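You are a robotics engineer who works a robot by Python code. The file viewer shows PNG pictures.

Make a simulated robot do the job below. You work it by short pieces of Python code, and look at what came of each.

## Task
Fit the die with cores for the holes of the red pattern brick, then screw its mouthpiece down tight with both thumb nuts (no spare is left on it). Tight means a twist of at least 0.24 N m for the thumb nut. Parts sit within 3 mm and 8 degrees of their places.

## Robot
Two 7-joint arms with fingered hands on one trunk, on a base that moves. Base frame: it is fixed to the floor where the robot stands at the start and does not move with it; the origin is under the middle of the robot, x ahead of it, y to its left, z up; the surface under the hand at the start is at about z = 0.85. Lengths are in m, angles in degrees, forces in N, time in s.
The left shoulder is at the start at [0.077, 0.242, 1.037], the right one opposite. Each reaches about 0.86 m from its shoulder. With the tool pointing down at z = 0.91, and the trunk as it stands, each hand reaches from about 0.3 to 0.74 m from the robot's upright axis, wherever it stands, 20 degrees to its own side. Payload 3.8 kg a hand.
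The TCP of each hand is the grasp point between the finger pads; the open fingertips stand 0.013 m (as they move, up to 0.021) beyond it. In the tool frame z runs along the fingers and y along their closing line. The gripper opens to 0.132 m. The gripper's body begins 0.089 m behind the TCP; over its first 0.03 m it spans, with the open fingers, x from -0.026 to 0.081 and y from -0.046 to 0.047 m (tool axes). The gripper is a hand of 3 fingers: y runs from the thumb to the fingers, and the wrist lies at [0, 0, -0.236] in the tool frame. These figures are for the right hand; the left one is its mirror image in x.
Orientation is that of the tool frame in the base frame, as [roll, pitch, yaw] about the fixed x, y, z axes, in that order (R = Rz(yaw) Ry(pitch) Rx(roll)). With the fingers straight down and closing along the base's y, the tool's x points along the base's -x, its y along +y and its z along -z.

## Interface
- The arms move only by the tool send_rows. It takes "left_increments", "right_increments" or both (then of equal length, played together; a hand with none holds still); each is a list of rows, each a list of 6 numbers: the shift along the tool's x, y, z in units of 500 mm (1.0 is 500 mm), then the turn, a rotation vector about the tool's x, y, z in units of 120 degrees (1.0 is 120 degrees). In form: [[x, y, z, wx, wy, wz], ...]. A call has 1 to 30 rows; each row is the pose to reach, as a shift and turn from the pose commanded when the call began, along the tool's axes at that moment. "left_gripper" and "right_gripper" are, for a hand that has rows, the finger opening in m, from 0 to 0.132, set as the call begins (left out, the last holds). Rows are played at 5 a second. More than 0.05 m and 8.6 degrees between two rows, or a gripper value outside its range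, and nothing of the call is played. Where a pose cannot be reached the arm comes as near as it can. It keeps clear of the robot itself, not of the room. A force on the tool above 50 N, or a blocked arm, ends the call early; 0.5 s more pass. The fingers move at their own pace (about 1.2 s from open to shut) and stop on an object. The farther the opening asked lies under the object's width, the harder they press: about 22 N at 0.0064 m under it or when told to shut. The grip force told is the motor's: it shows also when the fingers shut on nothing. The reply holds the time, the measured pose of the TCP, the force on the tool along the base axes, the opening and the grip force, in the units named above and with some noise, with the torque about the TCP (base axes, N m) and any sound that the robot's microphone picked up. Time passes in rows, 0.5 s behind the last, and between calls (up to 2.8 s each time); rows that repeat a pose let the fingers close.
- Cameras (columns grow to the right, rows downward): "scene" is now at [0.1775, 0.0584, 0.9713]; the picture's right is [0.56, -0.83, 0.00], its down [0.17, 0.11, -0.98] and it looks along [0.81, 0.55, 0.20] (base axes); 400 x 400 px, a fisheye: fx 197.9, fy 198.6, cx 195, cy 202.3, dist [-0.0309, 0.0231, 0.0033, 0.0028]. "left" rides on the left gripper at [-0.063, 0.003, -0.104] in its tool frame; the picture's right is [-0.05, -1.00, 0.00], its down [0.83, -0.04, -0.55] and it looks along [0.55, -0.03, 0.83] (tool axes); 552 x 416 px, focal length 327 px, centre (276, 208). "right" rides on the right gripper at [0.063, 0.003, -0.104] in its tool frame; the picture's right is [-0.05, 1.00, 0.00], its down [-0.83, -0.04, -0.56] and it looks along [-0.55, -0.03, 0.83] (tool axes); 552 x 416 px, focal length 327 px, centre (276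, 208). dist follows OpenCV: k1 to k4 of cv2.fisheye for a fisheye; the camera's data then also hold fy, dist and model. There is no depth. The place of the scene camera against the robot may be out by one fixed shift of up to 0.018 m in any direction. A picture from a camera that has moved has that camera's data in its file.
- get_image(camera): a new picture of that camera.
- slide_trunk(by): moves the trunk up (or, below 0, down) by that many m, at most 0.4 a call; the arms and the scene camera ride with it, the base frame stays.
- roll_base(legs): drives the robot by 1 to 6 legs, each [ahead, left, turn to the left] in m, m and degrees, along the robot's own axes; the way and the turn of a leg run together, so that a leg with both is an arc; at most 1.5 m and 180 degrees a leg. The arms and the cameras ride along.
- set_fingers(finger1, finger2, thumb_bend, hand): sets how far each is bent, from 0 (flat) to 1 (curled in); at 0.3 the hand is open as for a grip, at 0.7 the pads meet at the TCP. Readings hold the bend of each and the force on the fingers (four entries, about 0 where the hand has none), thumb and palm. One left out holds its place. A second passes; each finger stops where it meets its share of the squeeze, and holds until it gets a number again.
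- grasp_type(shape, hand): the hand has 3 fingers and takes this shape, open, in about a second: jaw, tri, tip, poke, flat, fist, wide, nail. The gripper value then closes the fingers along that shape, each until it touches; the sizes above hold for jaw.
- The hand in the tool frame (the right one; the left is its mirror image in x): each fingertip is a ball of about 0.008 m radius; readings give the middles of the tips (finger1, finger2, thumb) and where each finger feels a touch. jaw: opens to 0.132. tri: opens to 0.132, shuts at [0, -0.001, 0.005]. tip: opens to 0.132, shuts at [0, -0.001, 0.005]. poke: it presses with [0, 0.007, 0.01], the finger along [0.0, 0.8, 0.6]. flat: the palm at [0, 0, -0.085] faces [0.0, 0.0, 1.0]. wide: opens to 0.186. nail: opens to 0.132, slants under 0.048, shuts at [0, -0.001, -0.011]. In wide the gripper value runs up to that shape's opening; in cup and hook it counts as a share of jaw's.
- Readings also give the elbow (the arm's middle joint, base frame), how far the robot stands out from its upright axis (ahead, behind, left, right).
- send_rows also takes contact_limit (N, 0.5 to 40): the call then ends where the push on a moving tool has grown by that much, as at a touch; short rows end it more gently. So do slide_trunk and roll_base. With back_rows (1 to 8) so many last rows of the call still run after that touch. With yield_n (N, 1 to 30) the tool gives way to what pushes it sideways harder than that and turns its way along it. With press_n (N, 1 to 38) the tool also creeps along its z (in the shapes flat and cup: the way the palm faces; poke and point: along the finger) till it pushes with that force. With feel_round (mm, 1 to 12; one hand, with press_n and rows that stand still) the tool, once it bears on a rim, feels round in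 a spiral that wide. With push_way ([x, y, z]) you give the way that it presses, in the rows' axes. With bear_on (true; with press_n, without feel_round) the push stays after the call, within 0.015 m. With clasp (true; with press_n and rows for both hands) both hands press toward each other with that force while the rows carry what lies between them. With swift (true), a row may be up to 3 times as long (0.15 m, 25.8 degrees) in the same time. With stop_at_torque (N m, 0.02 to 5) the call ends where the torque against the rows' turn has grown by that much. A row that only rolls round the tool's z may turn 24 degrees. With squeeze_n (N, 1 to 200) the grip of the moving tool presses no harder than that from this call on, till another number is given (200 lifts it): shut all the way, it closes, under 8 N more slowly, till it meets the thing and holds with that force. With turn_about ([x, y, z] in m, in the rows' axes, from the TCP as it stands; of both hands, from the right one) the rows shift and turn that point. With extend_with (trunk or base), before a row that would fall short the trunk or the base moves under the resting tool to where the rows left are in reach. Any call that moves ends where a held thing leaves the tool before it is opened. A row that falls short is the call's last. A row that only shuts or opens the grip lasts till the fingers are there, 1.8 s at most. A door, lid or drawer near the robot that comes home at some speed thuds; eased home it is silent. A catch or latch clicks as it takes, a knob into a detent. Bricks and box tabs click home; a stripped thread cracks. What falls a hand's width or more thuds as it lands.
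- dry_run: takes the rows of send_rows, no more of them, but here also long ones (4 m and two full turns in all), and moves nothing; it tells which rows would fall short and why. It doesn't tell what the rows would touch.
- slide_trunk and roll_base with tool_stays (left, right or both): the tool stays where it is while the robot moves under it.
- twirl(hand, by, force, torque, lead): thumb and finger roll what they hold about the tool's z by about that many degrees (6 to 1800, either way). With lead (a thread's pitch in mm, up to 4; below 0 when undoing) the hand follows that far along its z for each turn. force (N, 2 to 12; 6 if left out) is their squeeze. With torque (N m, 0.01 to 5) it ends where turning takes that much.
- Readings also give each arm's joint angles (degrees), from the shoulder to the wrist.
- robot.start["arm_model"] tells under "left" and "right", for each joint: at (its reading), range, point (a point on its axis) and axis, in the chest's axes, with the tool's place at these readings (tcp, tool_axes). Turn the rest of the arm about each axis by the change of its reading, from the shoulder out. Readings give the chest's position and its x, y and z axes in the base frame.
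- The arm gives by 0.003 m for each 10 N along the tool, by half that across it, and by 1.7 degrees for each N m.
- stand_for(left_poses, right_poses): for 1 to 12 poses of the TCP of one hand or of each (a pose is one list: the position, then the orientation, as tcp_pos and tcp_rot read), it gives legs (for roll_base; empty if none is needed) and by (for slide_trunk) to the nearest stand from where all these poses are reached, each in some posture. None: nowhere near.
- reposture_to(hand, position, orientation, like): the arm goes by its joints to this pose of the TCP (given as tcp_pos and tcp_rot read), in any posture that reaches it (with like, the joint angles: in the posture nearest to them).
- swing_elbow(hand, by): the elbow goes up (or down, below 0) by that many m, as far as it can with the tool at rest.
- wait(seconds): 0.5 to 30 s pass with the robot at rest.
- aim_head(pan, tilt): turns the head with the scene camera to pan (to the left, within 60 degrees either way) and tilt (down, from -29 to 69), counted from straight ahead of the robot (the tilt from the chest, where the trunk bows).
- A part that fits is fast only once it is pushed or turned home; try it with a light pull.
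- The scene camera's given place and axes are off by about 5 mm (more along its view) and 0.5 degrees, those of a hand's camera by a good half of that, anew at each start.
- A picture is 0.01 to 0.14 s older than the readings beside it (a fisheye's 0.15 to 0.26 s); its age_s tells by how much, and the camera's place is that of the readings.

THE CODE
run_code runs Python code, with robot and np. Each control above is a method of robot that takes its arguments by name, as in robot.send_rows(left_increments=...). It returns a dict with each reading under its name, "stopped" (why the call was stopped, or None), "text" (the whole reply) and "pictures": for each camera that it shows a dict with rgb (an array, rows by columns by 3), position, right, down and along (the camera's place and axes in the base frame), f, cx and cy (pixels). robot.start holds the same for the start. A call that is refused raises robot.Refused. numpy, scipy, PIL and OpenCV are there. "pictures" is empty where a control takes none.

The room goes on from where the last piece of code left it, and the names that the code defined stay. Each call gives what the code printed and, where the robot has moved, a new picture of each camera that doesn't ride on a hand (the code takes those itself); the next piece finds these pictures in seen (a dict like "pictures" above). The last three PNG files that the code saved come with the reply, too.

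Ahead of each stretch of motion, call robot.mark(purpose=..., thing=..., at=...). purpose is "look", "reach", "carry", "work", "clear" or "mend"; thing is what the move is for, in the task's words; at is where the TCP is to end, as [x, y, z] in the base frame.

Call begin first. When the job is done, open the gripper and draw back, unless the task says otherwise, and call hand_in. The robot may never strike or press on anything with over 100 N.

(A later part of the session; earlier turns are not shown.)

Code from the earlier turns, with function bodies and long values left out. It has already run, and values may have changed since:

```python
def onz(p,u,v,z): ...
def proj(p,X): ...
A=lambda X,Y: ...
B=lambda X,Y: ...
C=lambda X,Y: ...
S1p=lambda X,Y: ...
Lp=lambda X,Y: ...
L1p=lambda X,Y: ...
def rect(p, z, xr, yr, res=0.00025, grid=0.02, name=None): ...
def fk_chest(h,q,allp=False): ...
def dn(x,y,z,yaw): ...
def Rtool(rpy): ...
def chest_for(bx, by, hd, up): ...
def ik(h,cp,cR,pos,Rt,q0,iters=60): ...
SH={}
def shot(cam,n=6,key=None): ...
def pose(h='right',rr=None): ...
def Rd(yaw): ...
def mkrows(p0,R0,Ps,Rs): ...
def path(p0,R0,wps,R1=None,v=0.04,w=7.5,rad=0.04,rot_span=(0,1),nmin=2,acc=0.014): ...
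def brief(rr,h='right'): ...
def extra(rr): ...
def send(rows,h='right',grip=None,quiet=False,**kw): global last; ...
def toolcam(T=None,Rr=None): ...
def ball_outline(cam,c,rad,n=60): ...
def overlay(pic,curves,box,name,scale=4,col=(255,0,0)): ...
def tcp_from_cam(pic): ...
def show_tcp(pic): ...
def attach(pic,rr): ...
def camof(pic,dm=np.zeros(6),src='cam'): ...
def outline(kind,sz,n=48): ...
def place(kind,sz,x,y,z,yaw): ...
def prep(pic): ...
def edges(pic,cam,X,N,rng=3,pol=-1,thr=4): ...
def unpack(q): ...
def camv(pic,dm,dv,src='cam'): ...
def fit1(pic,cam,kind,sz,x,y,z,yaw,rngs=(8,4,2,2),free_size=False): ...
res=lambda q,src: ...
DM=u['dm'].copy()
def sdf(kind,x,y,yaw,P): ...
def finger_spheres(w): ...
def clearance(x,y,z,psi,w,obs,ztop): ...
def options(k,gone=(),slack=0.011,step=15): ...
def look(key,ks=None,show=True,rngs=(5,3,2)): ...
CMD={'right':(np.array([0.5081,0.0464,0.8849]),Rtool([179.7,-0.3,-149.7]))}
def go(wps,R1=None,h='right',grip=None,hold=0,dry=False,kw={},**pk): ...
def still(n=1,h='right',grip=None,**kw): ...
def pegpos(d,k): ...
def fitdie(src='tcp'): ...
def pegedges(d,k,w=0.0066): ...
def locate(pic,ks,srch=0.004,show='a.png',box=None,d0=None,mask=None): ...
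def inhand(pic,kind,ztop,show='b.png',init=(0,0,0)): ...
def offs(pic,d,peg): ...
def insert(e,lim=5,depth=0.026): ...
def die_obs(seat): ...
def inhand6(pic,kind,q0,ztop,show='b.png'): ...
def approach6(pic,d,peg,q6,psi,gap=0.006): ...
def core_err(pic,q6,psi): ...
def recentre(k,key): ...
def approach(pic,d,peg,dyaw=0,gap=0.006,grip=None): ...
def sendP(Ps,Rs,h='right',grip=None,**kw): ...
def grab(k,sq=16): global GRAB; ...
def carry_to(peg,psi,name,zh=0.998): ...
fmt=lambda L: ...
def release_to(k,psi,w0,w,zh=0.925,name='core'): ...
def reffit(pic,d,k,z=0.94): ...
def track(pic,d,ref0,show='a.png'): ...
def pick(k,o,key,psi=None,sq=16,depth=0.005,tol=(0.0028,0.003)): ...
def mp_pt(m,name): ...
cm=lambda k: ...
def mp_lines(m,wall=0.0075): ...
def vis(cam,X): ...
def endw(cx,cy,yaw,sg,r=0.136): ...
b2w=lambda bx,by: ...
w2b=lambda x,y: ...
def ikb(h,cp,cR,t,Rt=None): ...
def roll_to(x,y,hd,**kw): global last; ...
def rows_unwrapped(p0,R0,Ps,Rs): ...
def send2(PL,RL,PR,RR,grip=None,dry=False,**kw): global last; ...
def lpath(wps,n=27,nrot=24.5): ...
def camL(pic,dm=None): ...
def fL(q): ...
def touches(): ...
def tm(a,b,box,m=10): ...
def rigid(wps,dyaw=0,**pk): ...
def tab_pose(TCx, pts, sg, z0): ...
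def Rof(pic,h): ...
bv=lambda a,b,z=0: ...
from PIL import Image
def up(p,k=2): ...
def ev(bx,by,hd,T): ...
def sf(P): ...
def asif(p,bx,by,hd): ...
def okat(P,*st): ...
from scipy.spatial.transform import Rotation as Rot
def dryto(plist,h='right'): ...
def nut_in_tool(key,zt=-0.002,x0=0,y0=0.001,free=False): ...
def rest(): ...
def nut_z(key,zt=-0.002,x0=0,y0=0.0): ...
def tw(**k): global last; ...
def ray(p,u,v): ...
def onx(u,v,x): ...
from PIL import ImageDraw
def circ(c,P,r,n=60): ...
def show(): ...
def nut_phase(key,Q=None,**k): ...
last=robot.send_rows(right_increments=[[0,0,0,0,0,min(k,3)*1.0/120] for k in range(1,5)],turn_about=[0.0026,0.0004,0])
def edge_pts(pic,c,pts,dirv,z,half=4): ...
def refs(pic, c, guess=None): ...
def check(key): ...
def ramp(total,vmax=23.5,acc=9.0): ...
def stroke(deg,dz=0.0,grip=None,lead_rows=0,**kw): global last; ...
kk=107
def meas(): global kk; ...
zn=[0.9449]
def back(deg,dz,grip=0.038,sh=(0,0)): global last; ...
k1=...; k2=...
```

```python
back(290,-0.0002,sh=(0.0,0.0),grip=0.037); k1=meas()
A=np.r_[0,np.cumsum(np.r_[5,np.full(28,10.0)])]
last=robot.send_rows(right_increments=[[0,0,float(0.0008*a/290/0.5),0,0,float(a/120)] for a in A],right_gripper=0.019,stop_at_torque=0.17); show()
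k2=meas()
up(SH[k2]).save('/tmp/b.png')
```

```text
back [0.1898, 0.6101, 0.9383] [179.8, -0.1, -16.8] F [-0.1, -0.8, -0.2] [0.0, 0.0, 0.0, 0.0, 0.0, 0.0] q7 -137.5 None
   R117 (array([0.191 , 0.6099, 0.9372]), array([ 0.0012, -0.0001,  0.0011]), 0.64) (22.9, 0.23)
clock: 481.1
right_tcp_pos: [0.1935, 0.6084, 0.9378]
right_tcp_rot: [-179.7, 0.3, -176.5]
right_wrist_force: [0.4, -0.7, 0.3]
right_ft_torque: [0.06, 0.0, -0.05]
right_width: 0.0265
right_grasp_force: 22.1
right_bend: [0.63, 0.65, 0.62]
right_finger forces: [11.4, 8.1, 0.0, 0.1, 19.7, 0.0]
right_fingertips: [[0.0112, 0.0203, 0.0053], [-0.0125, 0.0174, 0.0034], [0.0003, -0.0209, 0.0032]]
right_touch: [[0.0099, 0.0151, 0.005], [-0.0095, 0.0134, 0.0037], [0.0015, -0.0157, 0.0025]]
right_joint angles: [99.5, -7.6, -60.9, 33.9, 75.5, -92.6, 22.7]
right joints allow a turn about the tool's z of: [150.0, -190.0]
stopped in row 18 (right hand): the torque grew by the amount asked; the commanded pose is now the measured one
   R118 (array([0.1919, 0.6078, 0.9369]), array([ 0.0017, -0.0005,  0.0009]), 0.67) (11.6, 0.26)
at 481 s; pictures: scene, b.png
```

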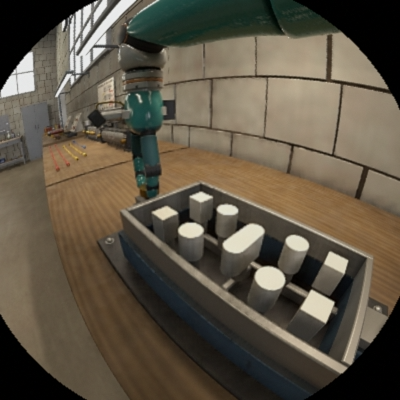

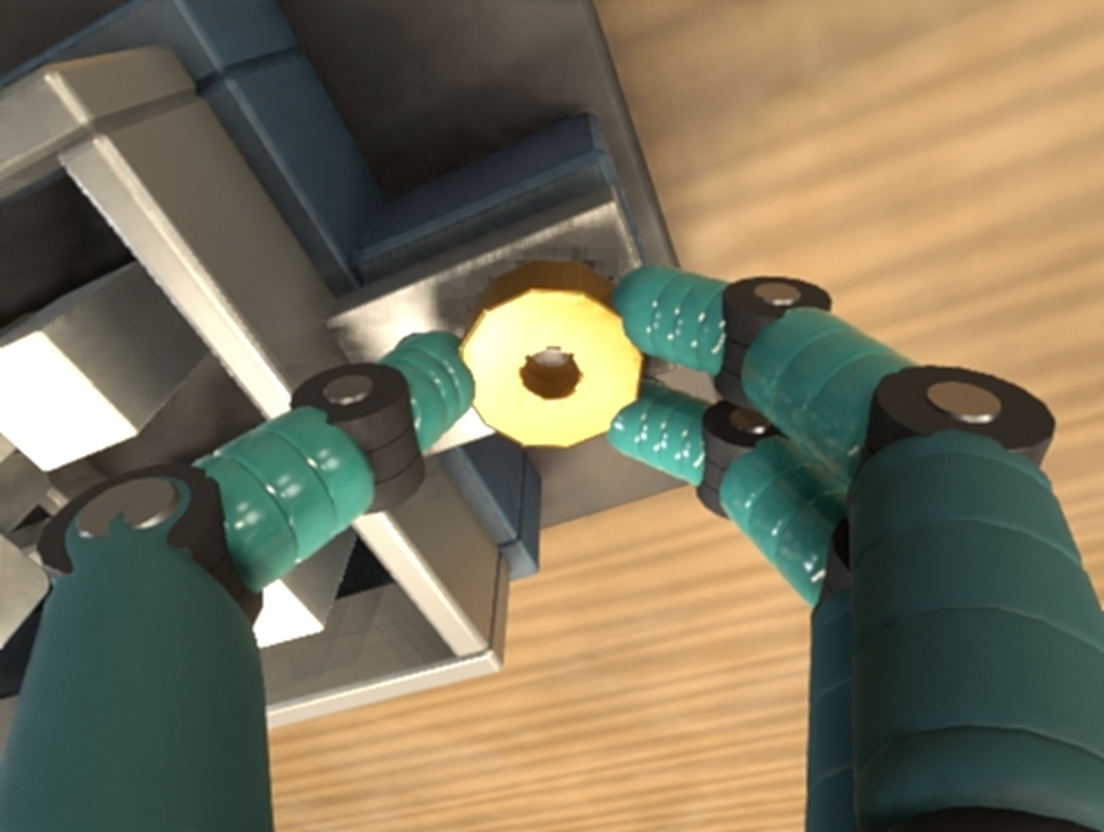

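```python
last=robot.send_rows(right_increments=[[0,0,float(min(k,5)*0.0001/0.5),0,0,1.5*k/120] for k in range(1,29)],stop_at_torque=0.33,turn_about=[0.0007,0.0005,0]); show()
k2=meas()
up(SH[k2]).save('/tmp/b.png')
```

```text
clock: 486.5
right_tcp_pos: [0.1919, 0.6072, 0.9382]
right_tcp_rot: [179.9, 0.3, 155.3]
right_wrist_force: [0.6, -0.9, -0.2]
right_ft_torque: [0.01, -0.03, 0.16]
right_width: 0.0254
right_grasp_force: 21.8
right_bend: [0.63, 0.64, 0.62]
right_finger forces: [13.1, 8.2, 0.1, 0.0, 20.6, 0.1]
right_fingertips: [[0.0112, 0.0203, 0.0053], [-0.0113, 0.0172, 0.0051], [0.0003, -0.0209, 0.0032]]
right_touch: [[0.01, 0.015, 0.0055], [-0.009, 0.013, 0.005], [0.0013, -0.0161, 0.0029]]
right_joint angles: [98.4, -7.4, -58.7, 35.5, 72.8, -93.5, 51.5]
right joints allow a turn about the tool's z of: [120.0, -220.0]
stopped in row 21 (right hand): the torque grew by the amount asked; the commanded pose is now the measured one
   R119 (array([0.1904, 0.6078, 0.9368]), array([ 0.0016, -0.0001,  0.0014]), 0.55) (16.3, 0.24)
at 487 s; pictures: scene, b.png
```

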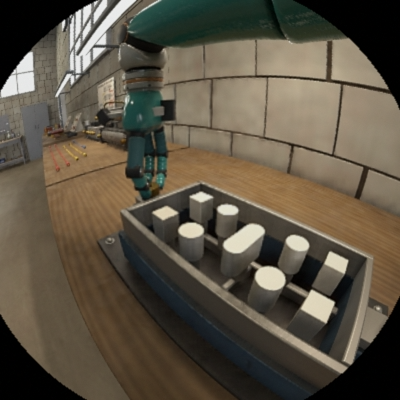

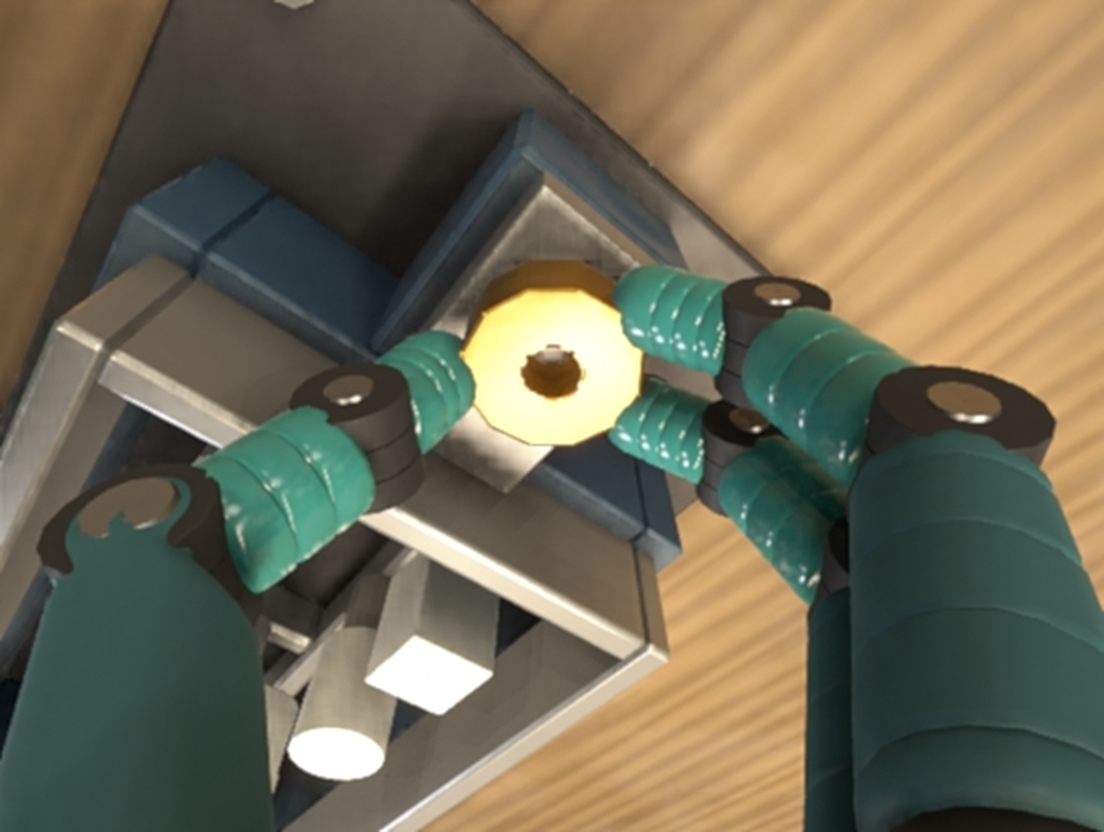

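```python
last=robot.send_rows(right_increments=[[0,0,0,0,0,min(k,4)*1.0/120] for k in range(1,6)],turn_about=[0.0007,0.0005,0]); show()
k2=meas()
```

```text
clock: 487.7
right_tcp_pos: [0.1918, 0.607, 0.9383]
right_tcp_rot: [179.8, 0.1, 151.6]
right_wrist_force: [0.2, -1.2, 0.4]
right_ft_torque: [0.02, -0.03, 0.34]
right_width: 0.0254
right_grasp_force: 22.7
right_bend: [0.63, 0.64, 0.62]
right_finger forces: [14.1, 8.5, 0.1, 0.0, 22.7, 0.0]
right_fingertips: [[0.0112, 0.0194, 0.005], [-0.0113, 0.0172, 0.0051], [0.0003, -0.0209, 0.0032]]
right_touch: [[0.0105, 0.015, 0.0051], [-0.0086, 0.0141, 0.0047], [0.0024, -0.0165, 0.0023]]
right_joint angles: [98.1, -7.2, -58.4, 36.1, 72.4, -93.5, 55.5]
right joints allow a turn about the tool's z of: [120.0, -230.0]
   R120 (array([0.1903, 0.608 , 0.9371]), array([0.0018, 0.0002, 0.0012]), 0.62) (15.2, 0.19)
at 488 s; pictures: scene
```

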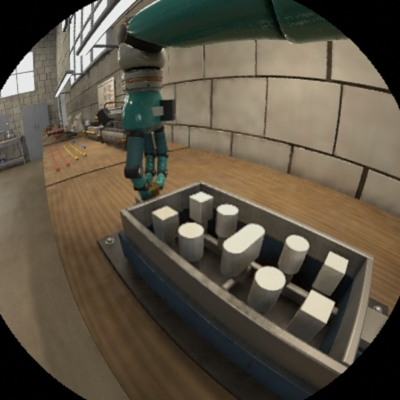

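```python
p,R=pose('right'); CMD['right']=(p,R@Rot.from_euler('z',0.5,degrees=True).as_matrix())
robot.mark(purpose="clear",thing="thumb nut",at=[float(p[0]),float(p[1]),1.04])
Pw,Rw=path(p,CMD['right'][1],[p+[0,0,0.10]],v=0.035,acc=0.009)
Pw=np.vstack([[p],Pw]); Rw=np.array([CMD['right'][1]]+list(Rw))
sendP(Pw,Rw,grip=0.037)
attach(shot('right',6,'R121'),last); shot('scene',6,'S121')
n=nut_z('R121',zt=0.101,x0=0.002); print(n,nut_phase('R121',Q=n[0]))
up(SH['R121']).save('/tmp/a.png'); up(SH['S121'],3).save('/tmp/b.png')
```

```text
tcp_pos [0.1903, 0.6081, 1.0368] | tcp_rot [179.8, 0.2, 151.1] | wrist_force [0.9, -0.4, 0.3] | ft_torque [0.0, 0.02, 0.01] | width 0.0375 | grasp_force 0.0 | finger forces [0.1, 0.0, 0.0, 0.0, 0.0, 0.0] | joint angles [108.3, -6.2, -52.1, 32.4, 75.0, -101.5, 54.6] | t=490.5 stopped=None
right joints allow a turn about the tool's z of: [120.0, -220.0]
(array([0.19  , 0.6087, 0.9344]), array([0.0009, 0.0001, 0.1024]), 0.52) (16.8, 0.26)
at 491 s; pictures: scene, a.png, b.png
```

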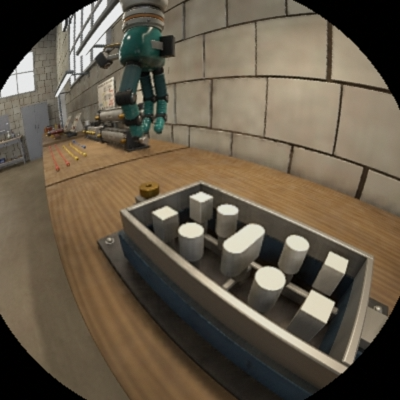

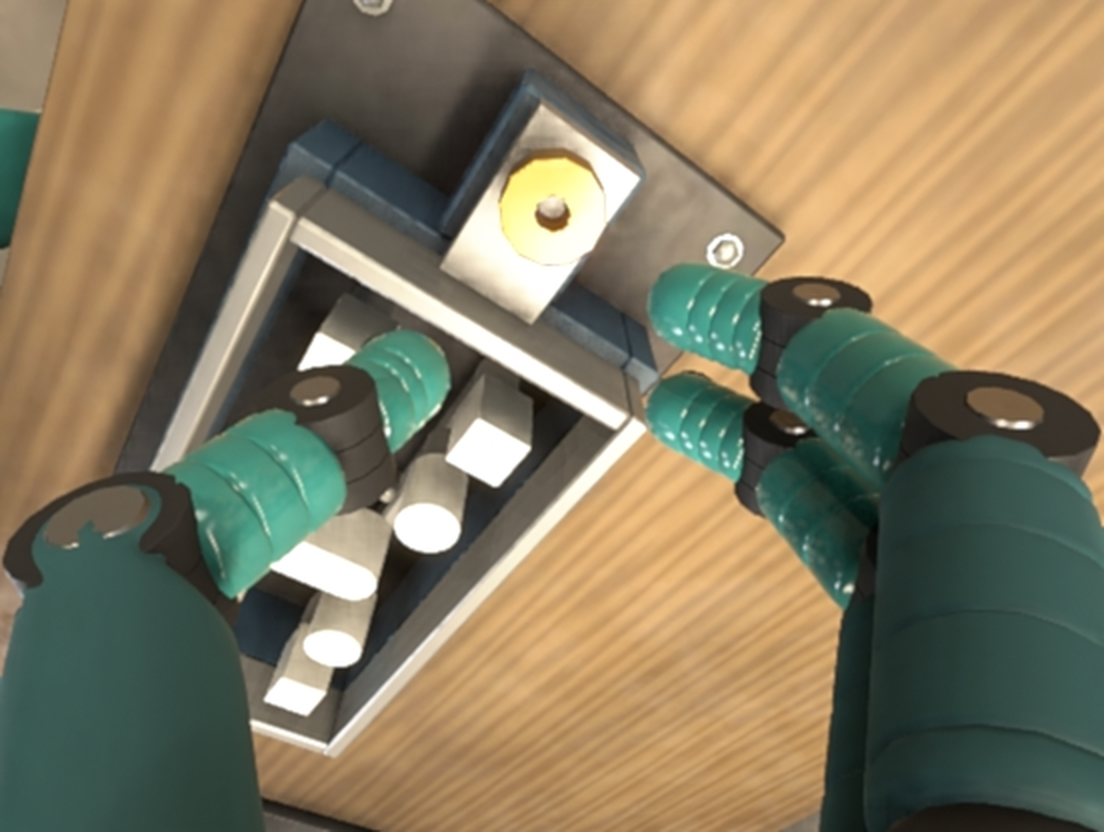

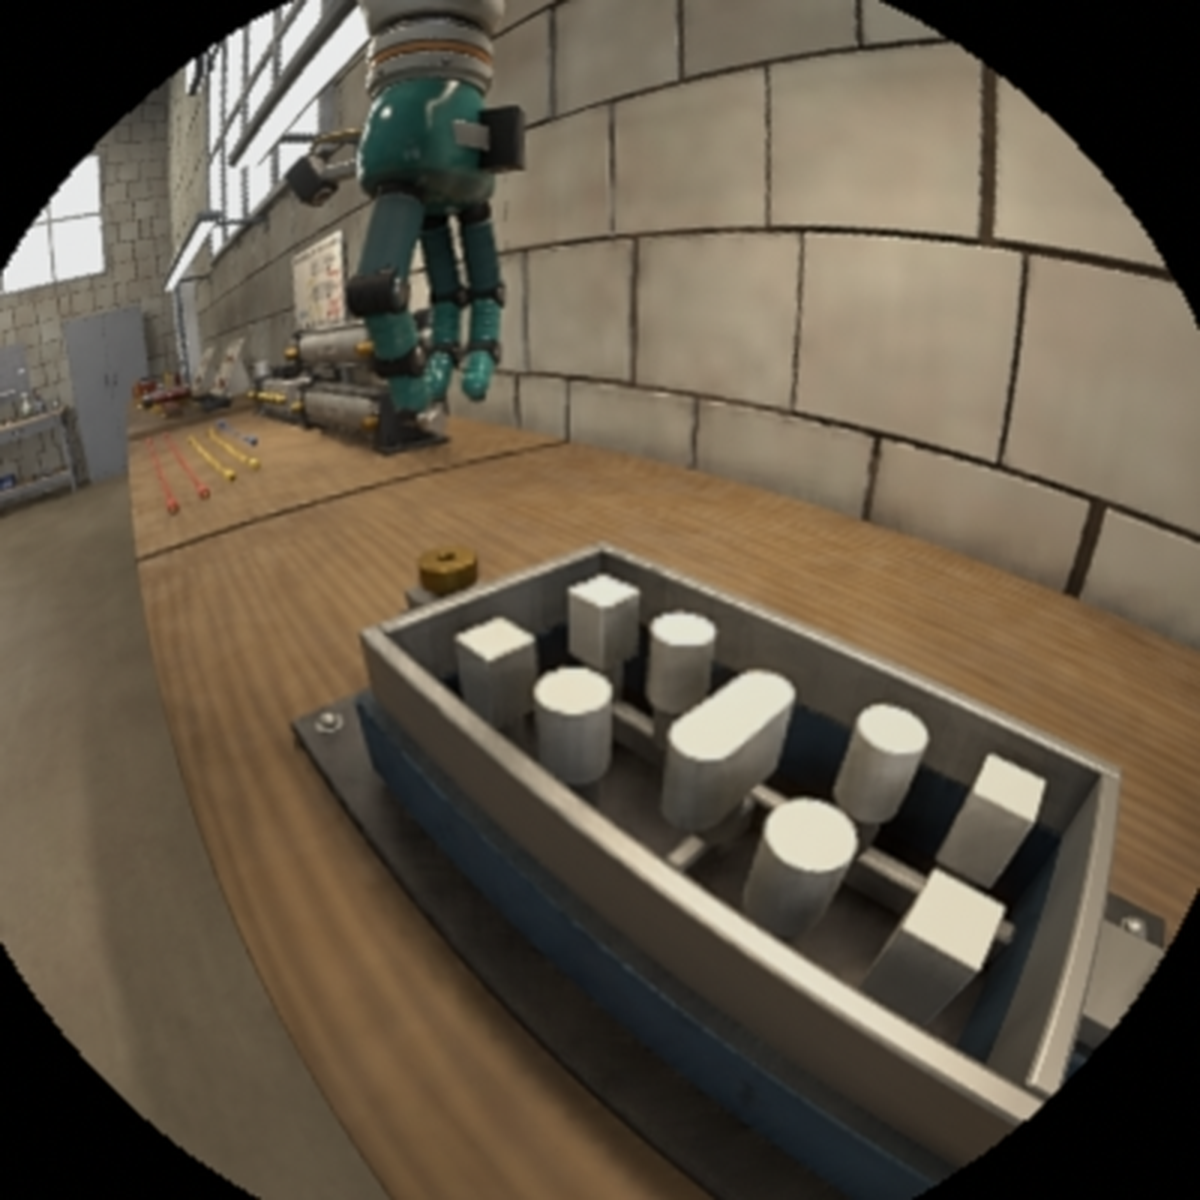

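```python
p0,R0=CMD['right']
PR,RR=path(p0,R0,[[0.36,0.45,1.07],[0.47,0.22,1.08]],Rd(305),v=0.045)
pl,Rl=pose('left'); CMD['left']=(pl,Rl)
PL=np.array([pl]*len(PR)); RL=np.array([Rl]*len(PR))
send2(PL,RL,PR,RR,dry=True)
print(len(PR), [round(float(np.degrees(np.arctan2(R[1,0],R[0,0]))%360)) for R in RR])
```

```text
23 every row is in reach
left fingertips at the last pose, as now bent (base frame): [[-0.103, 0.575, 1.024], [-0.09, 0.595, 1.023], [-0.126, 0.604, 1.025]]
right fingertips at the last pose, as now bent (base frame): [[0.454, 0.196, 1.075], [0.44, 0.215, 1.074], [0.492, 0.236, 1.076]]
23 [153, 157, 165, 172, 180, 187, 195, 202, 209, 217, 224, 232, 239, 247, 254, 262, 269, 276, 284, 291, 299, 303, 305]
at 491 s; pictures: scene
```

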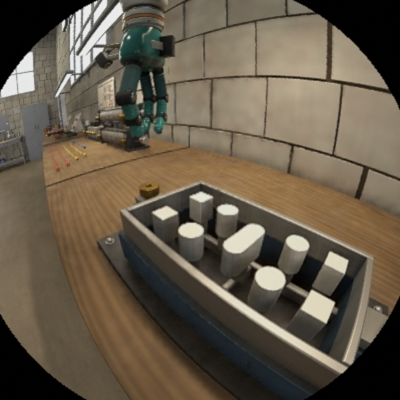

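```python
robot.mark(purpose="clear",thing="die",at=[0.47,0.22,1.08])
r=send2(PL,RL,PR,RR,grip=0.132)
attach(shot('right',6,'R122'),last); shot('scene',6,'S122')
up(SH['R122']).save('/tmp/a.png')
c=camof(SH['R122'],DM,'tcp')
try:
    rect(c|{'rgb':SH['R122']['rgb']},0.939,(0.12,0.42),(0.22,0.66),res=0.0004,grid=0.05,name='/tmp/b.png')
except Exception as e: print(e)
```

```text
L tcp_pos [-0.1106, 0.5936, 1.0288] | tcp_rot [-179.9, 0.1, 57.8] | wrist_force [-0.5, -0.5, -0.1] | ft_torque [-0.02, -0.01, 0.02] | width 0.1309 | grasp_force 0.0 | finger forces [0.0, 0.0, 0.1, 0.0, 0.0, 0.1] | joint angles [68.0, 115.1, -58.3, 125.5, 109.1, -80.9, -59.2] | t=495.6 stopped=None None
R tcp_pos [0.4691, 0.2191, 1.0787] | tcp_rot [179.8, -0.1, -55.1] | wrist_force [-0.2, -0.4, 0.3] | ft_torque [0.03, -0.02, 0.0] | width 0.1309 | grasp_force 0.1 | finger forces [0.0, 0.1, 0.0, 0.1, 0.0, 0.1] | joint angles [76.7, 88.3, -41.4, 131.9, 112.5, -100.3, -92.1] | t=495.6 stopped=None None
[]
at 496 s; pictures: scene, a.png, b.png
```

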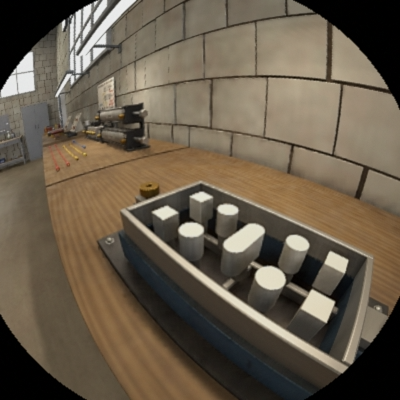

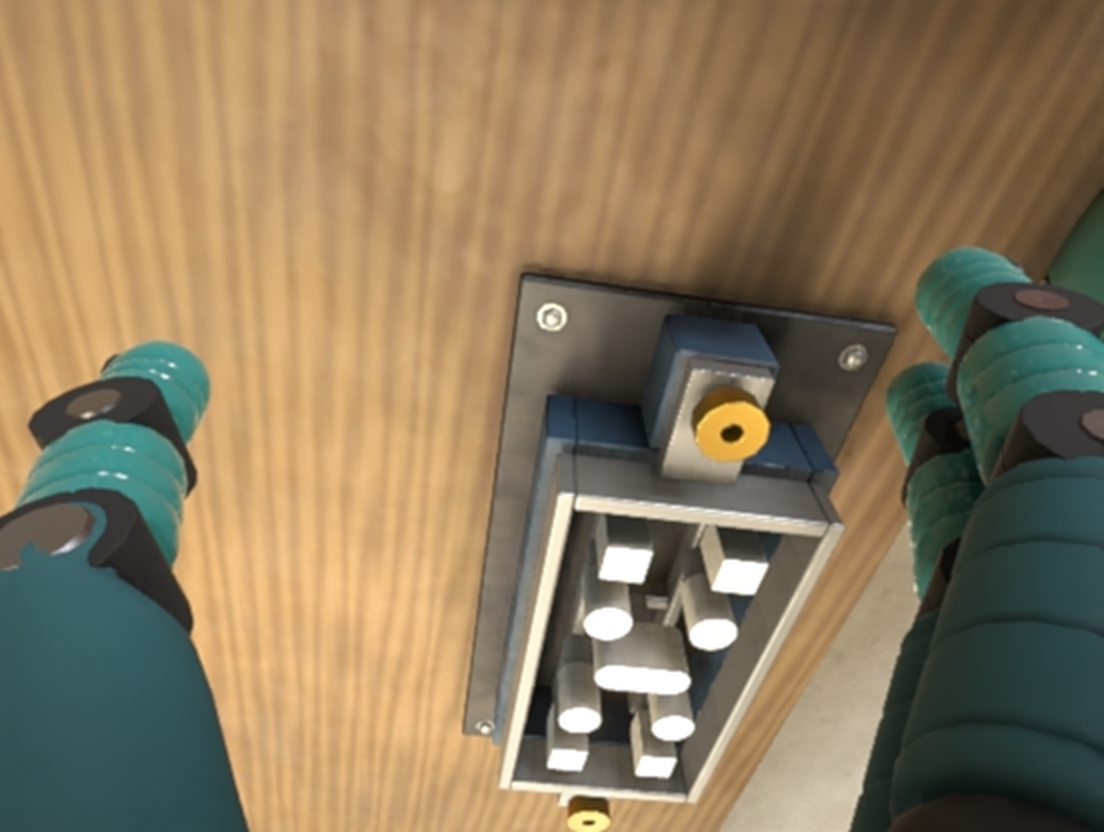

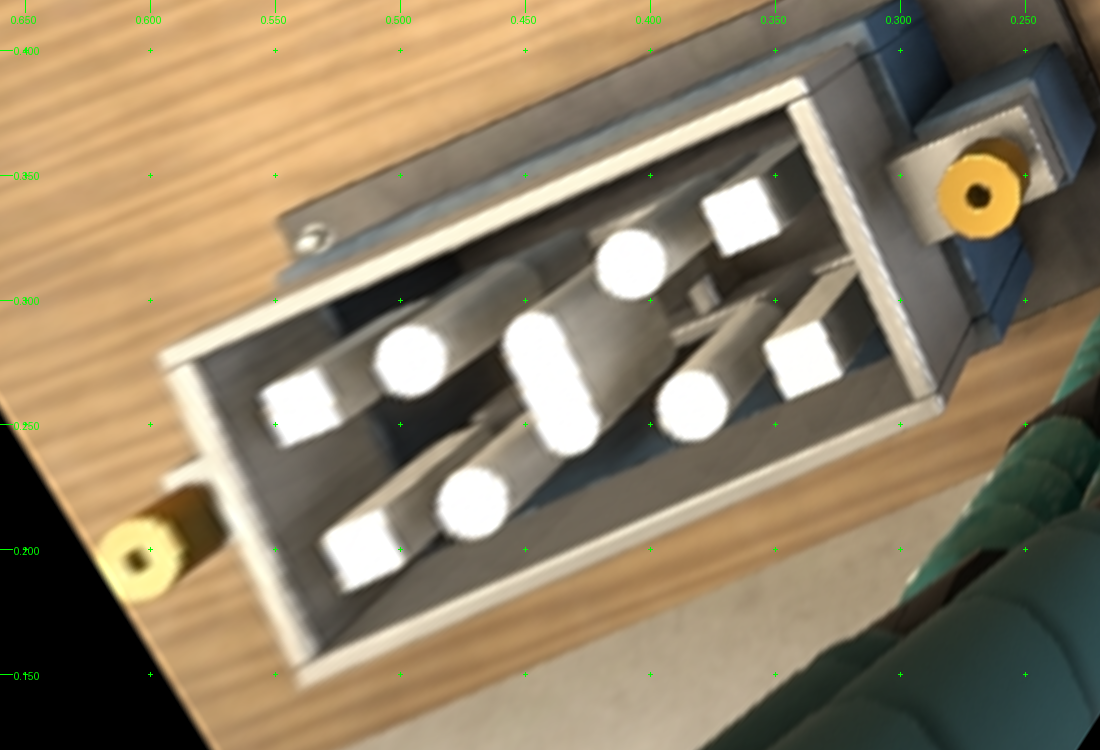

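```python
best=[]
for k,pic in SH.items():
    if k[0]!='R' or 'tp' not in pic: continue
    try:
        c=camof(pic,DM,'tcp'); P=np.array([[0.42+dx,-0.04+dy,0.92] for dx in(-0.1,0.1) for dy in (-0.1,0.1)])
        if ((P-c['position'])@c['along']).min()<0.02: continue
        uv=proj(c,P); ins=((uv[:,0]>0)&(uv[:,0]<552)&(uv[:,1]>0)&(uv[:,1]<416)).sum()
        a=np.asarray(pic['rgb'],float); red=((a[...,0]>1.7*a[...,1])&(a[...,0]>80)&(a[...,0]>2*a[...,2])).sum()
        best.append((int(ins),int(red),k))
    except Exception as e: pass
best.sort(reverse=True); print(best[:8])
for i,(_,_,k) in enumerate(sorted(best,key=lambda t:-t[1])[:1]+best[:1]): up(SH[k]).save('/tmp/br%d.png'%i); print(k)
c=camof(SH['R122'],DM,'tcp'); Q=onz(c,366,215.5,0.9374); o=fit1(SH['R122'],c,'r',[0.033],Q[0],Q[1],0.9374,0); print(o[0], nut_phase('R122',Q=np.array([o[0][0],o[0][1],0.9374])))
```

```text
[(2, 33003, 'R0'), (2, 16936, 'R1'), (2, 12319, 'R91'), (1, 12895, 'R90'), (1, 8792, 'R12'), (1, 887, 'R13'), (1, 877, 'R13g'), (1, 467, 'R81')]
R0
R0
[0.3407 0.269  0.     1.0001] (17.4, 0.15)
at 496 s; pictures: br0.png, br1.png
```

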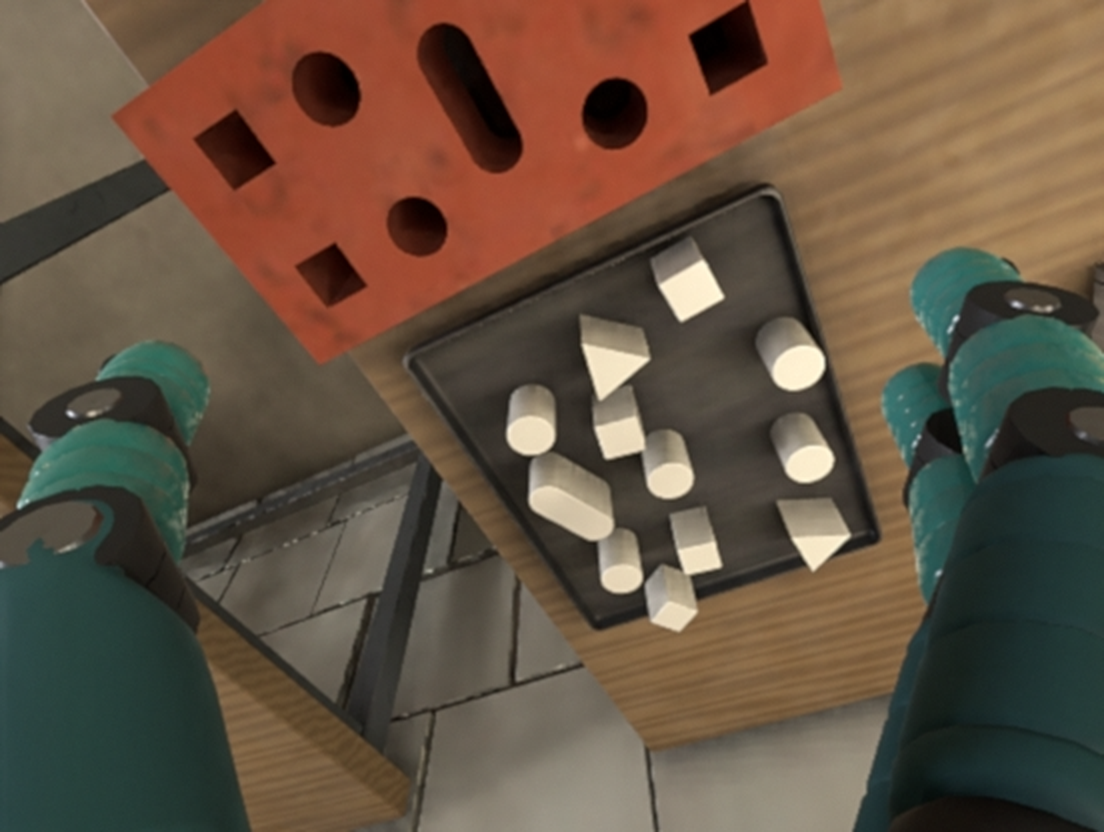

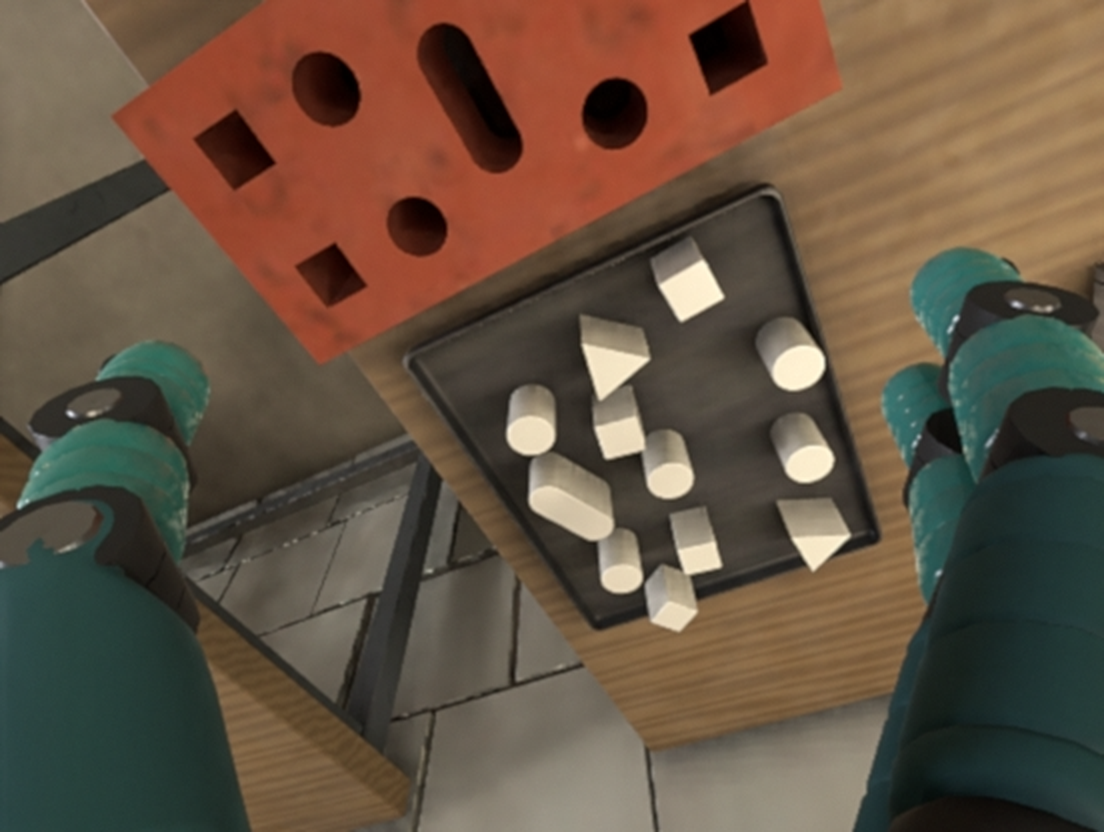

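```python
def redc(pic):
    a=np.asarray(pic['rgb'],float); return int(((a[...,0]>1.6*a[...,1])&(a[...,0]>60)&(a[...,0]>1.9*a[...,2])&(a[...,1]<1.6*a[...,2])).sum())
L=sorted([(redc(p),k) for k,p in SH.items()],reverse=True)[:14]; print(L)
tiles=[]
for _,k in L[1:10]:
    im=Image.fromarray(np.asarray(SH[k]['rgb']).astype(np.uint8)); t=Image.new('RGB',(552,416)); t.paste(im,(0,0)); ImageDraw.Draw(t).text((5,5),k,fill=(0,255,0)); tiles.append(np.array(t))
Image.fromarray(np.vstack([np.hstack(tiles[i:i+3]) for i in (0,3,6)])).save('/tmp/a.png')
```

```text
[(32845, 'R0'), (16811, 'R1'), (7091, 'R90'), (5888, 'L0'), (5348, 'S1'), (5043, 'L1'), (4284, 'S0'), (3688, 'R91'), (978, 'R12'), (467, 'S56'), (448, 'S58'), (430, 'S2'), (422, 'R13'), (412, 'R81')]
at 496 s; pictures: a.png
```

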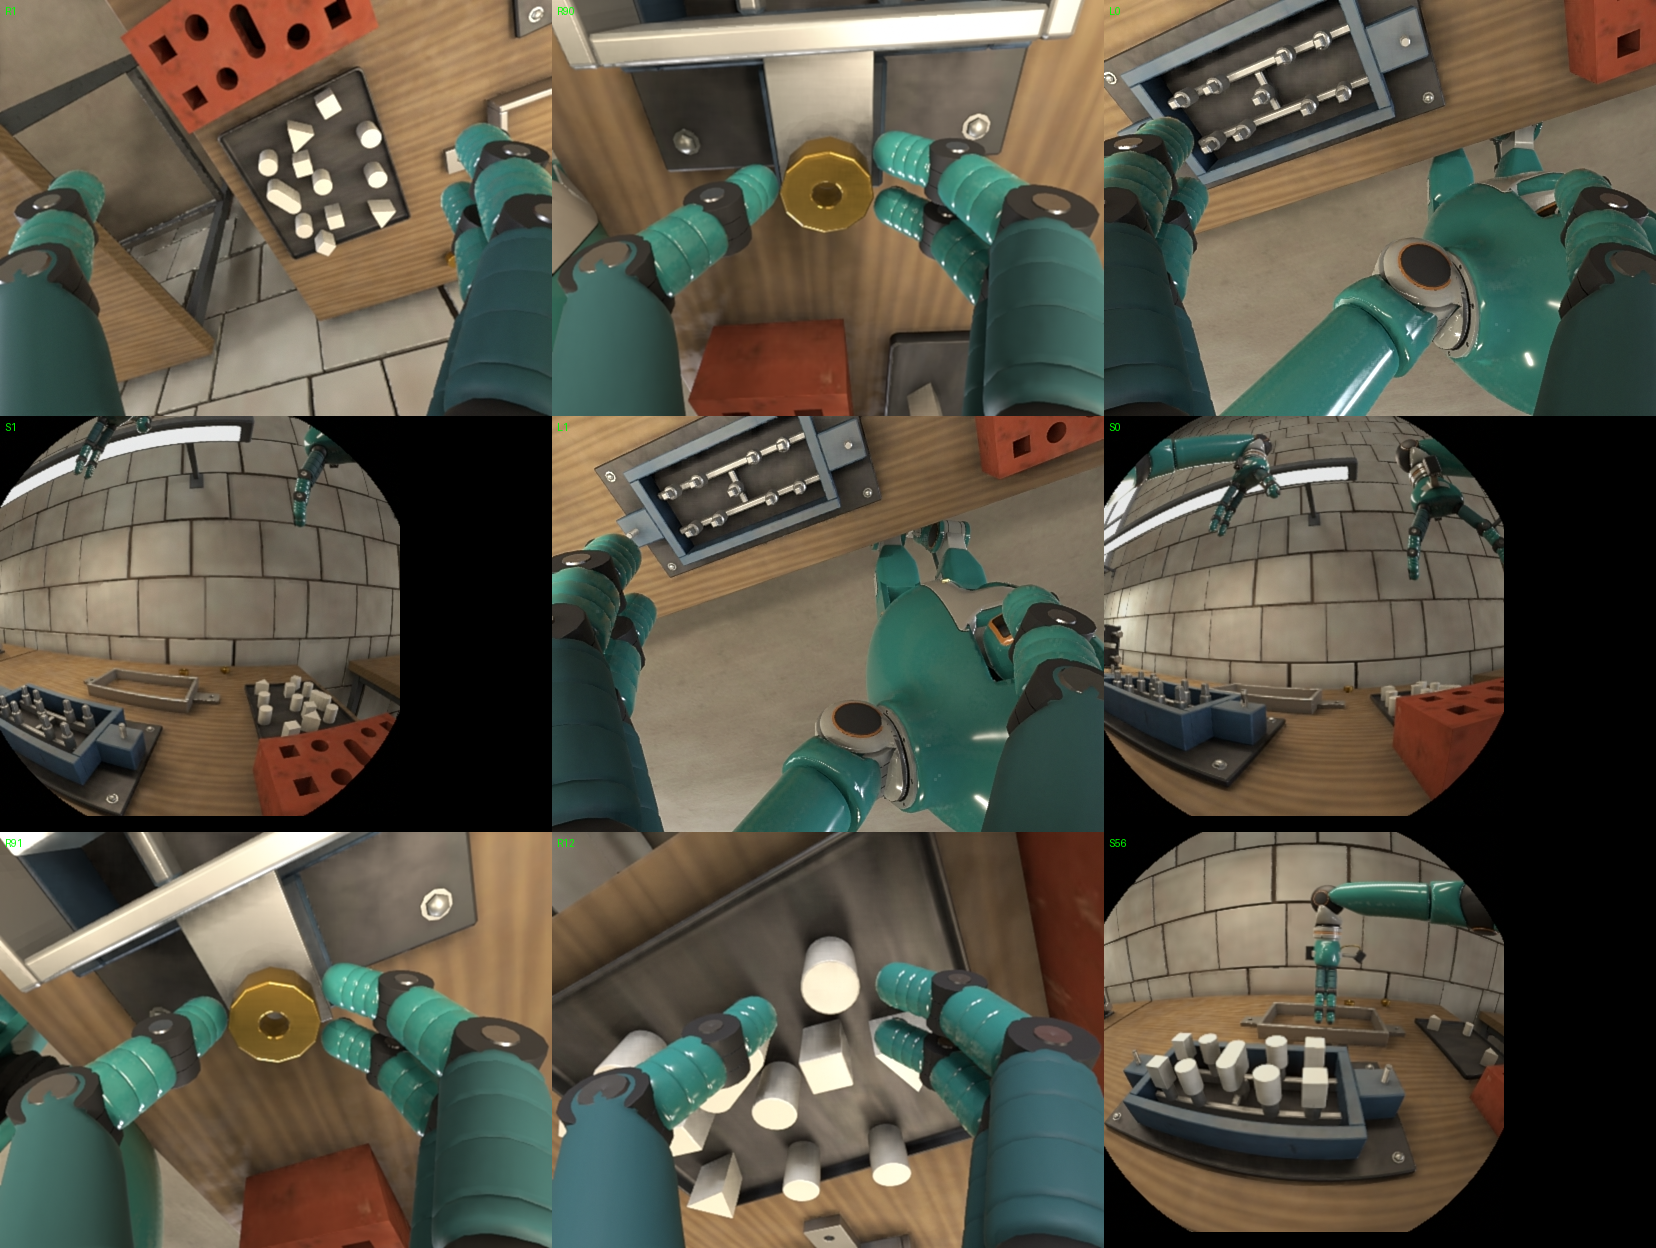

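Request:
hand_in()

```text
Handed in.
```

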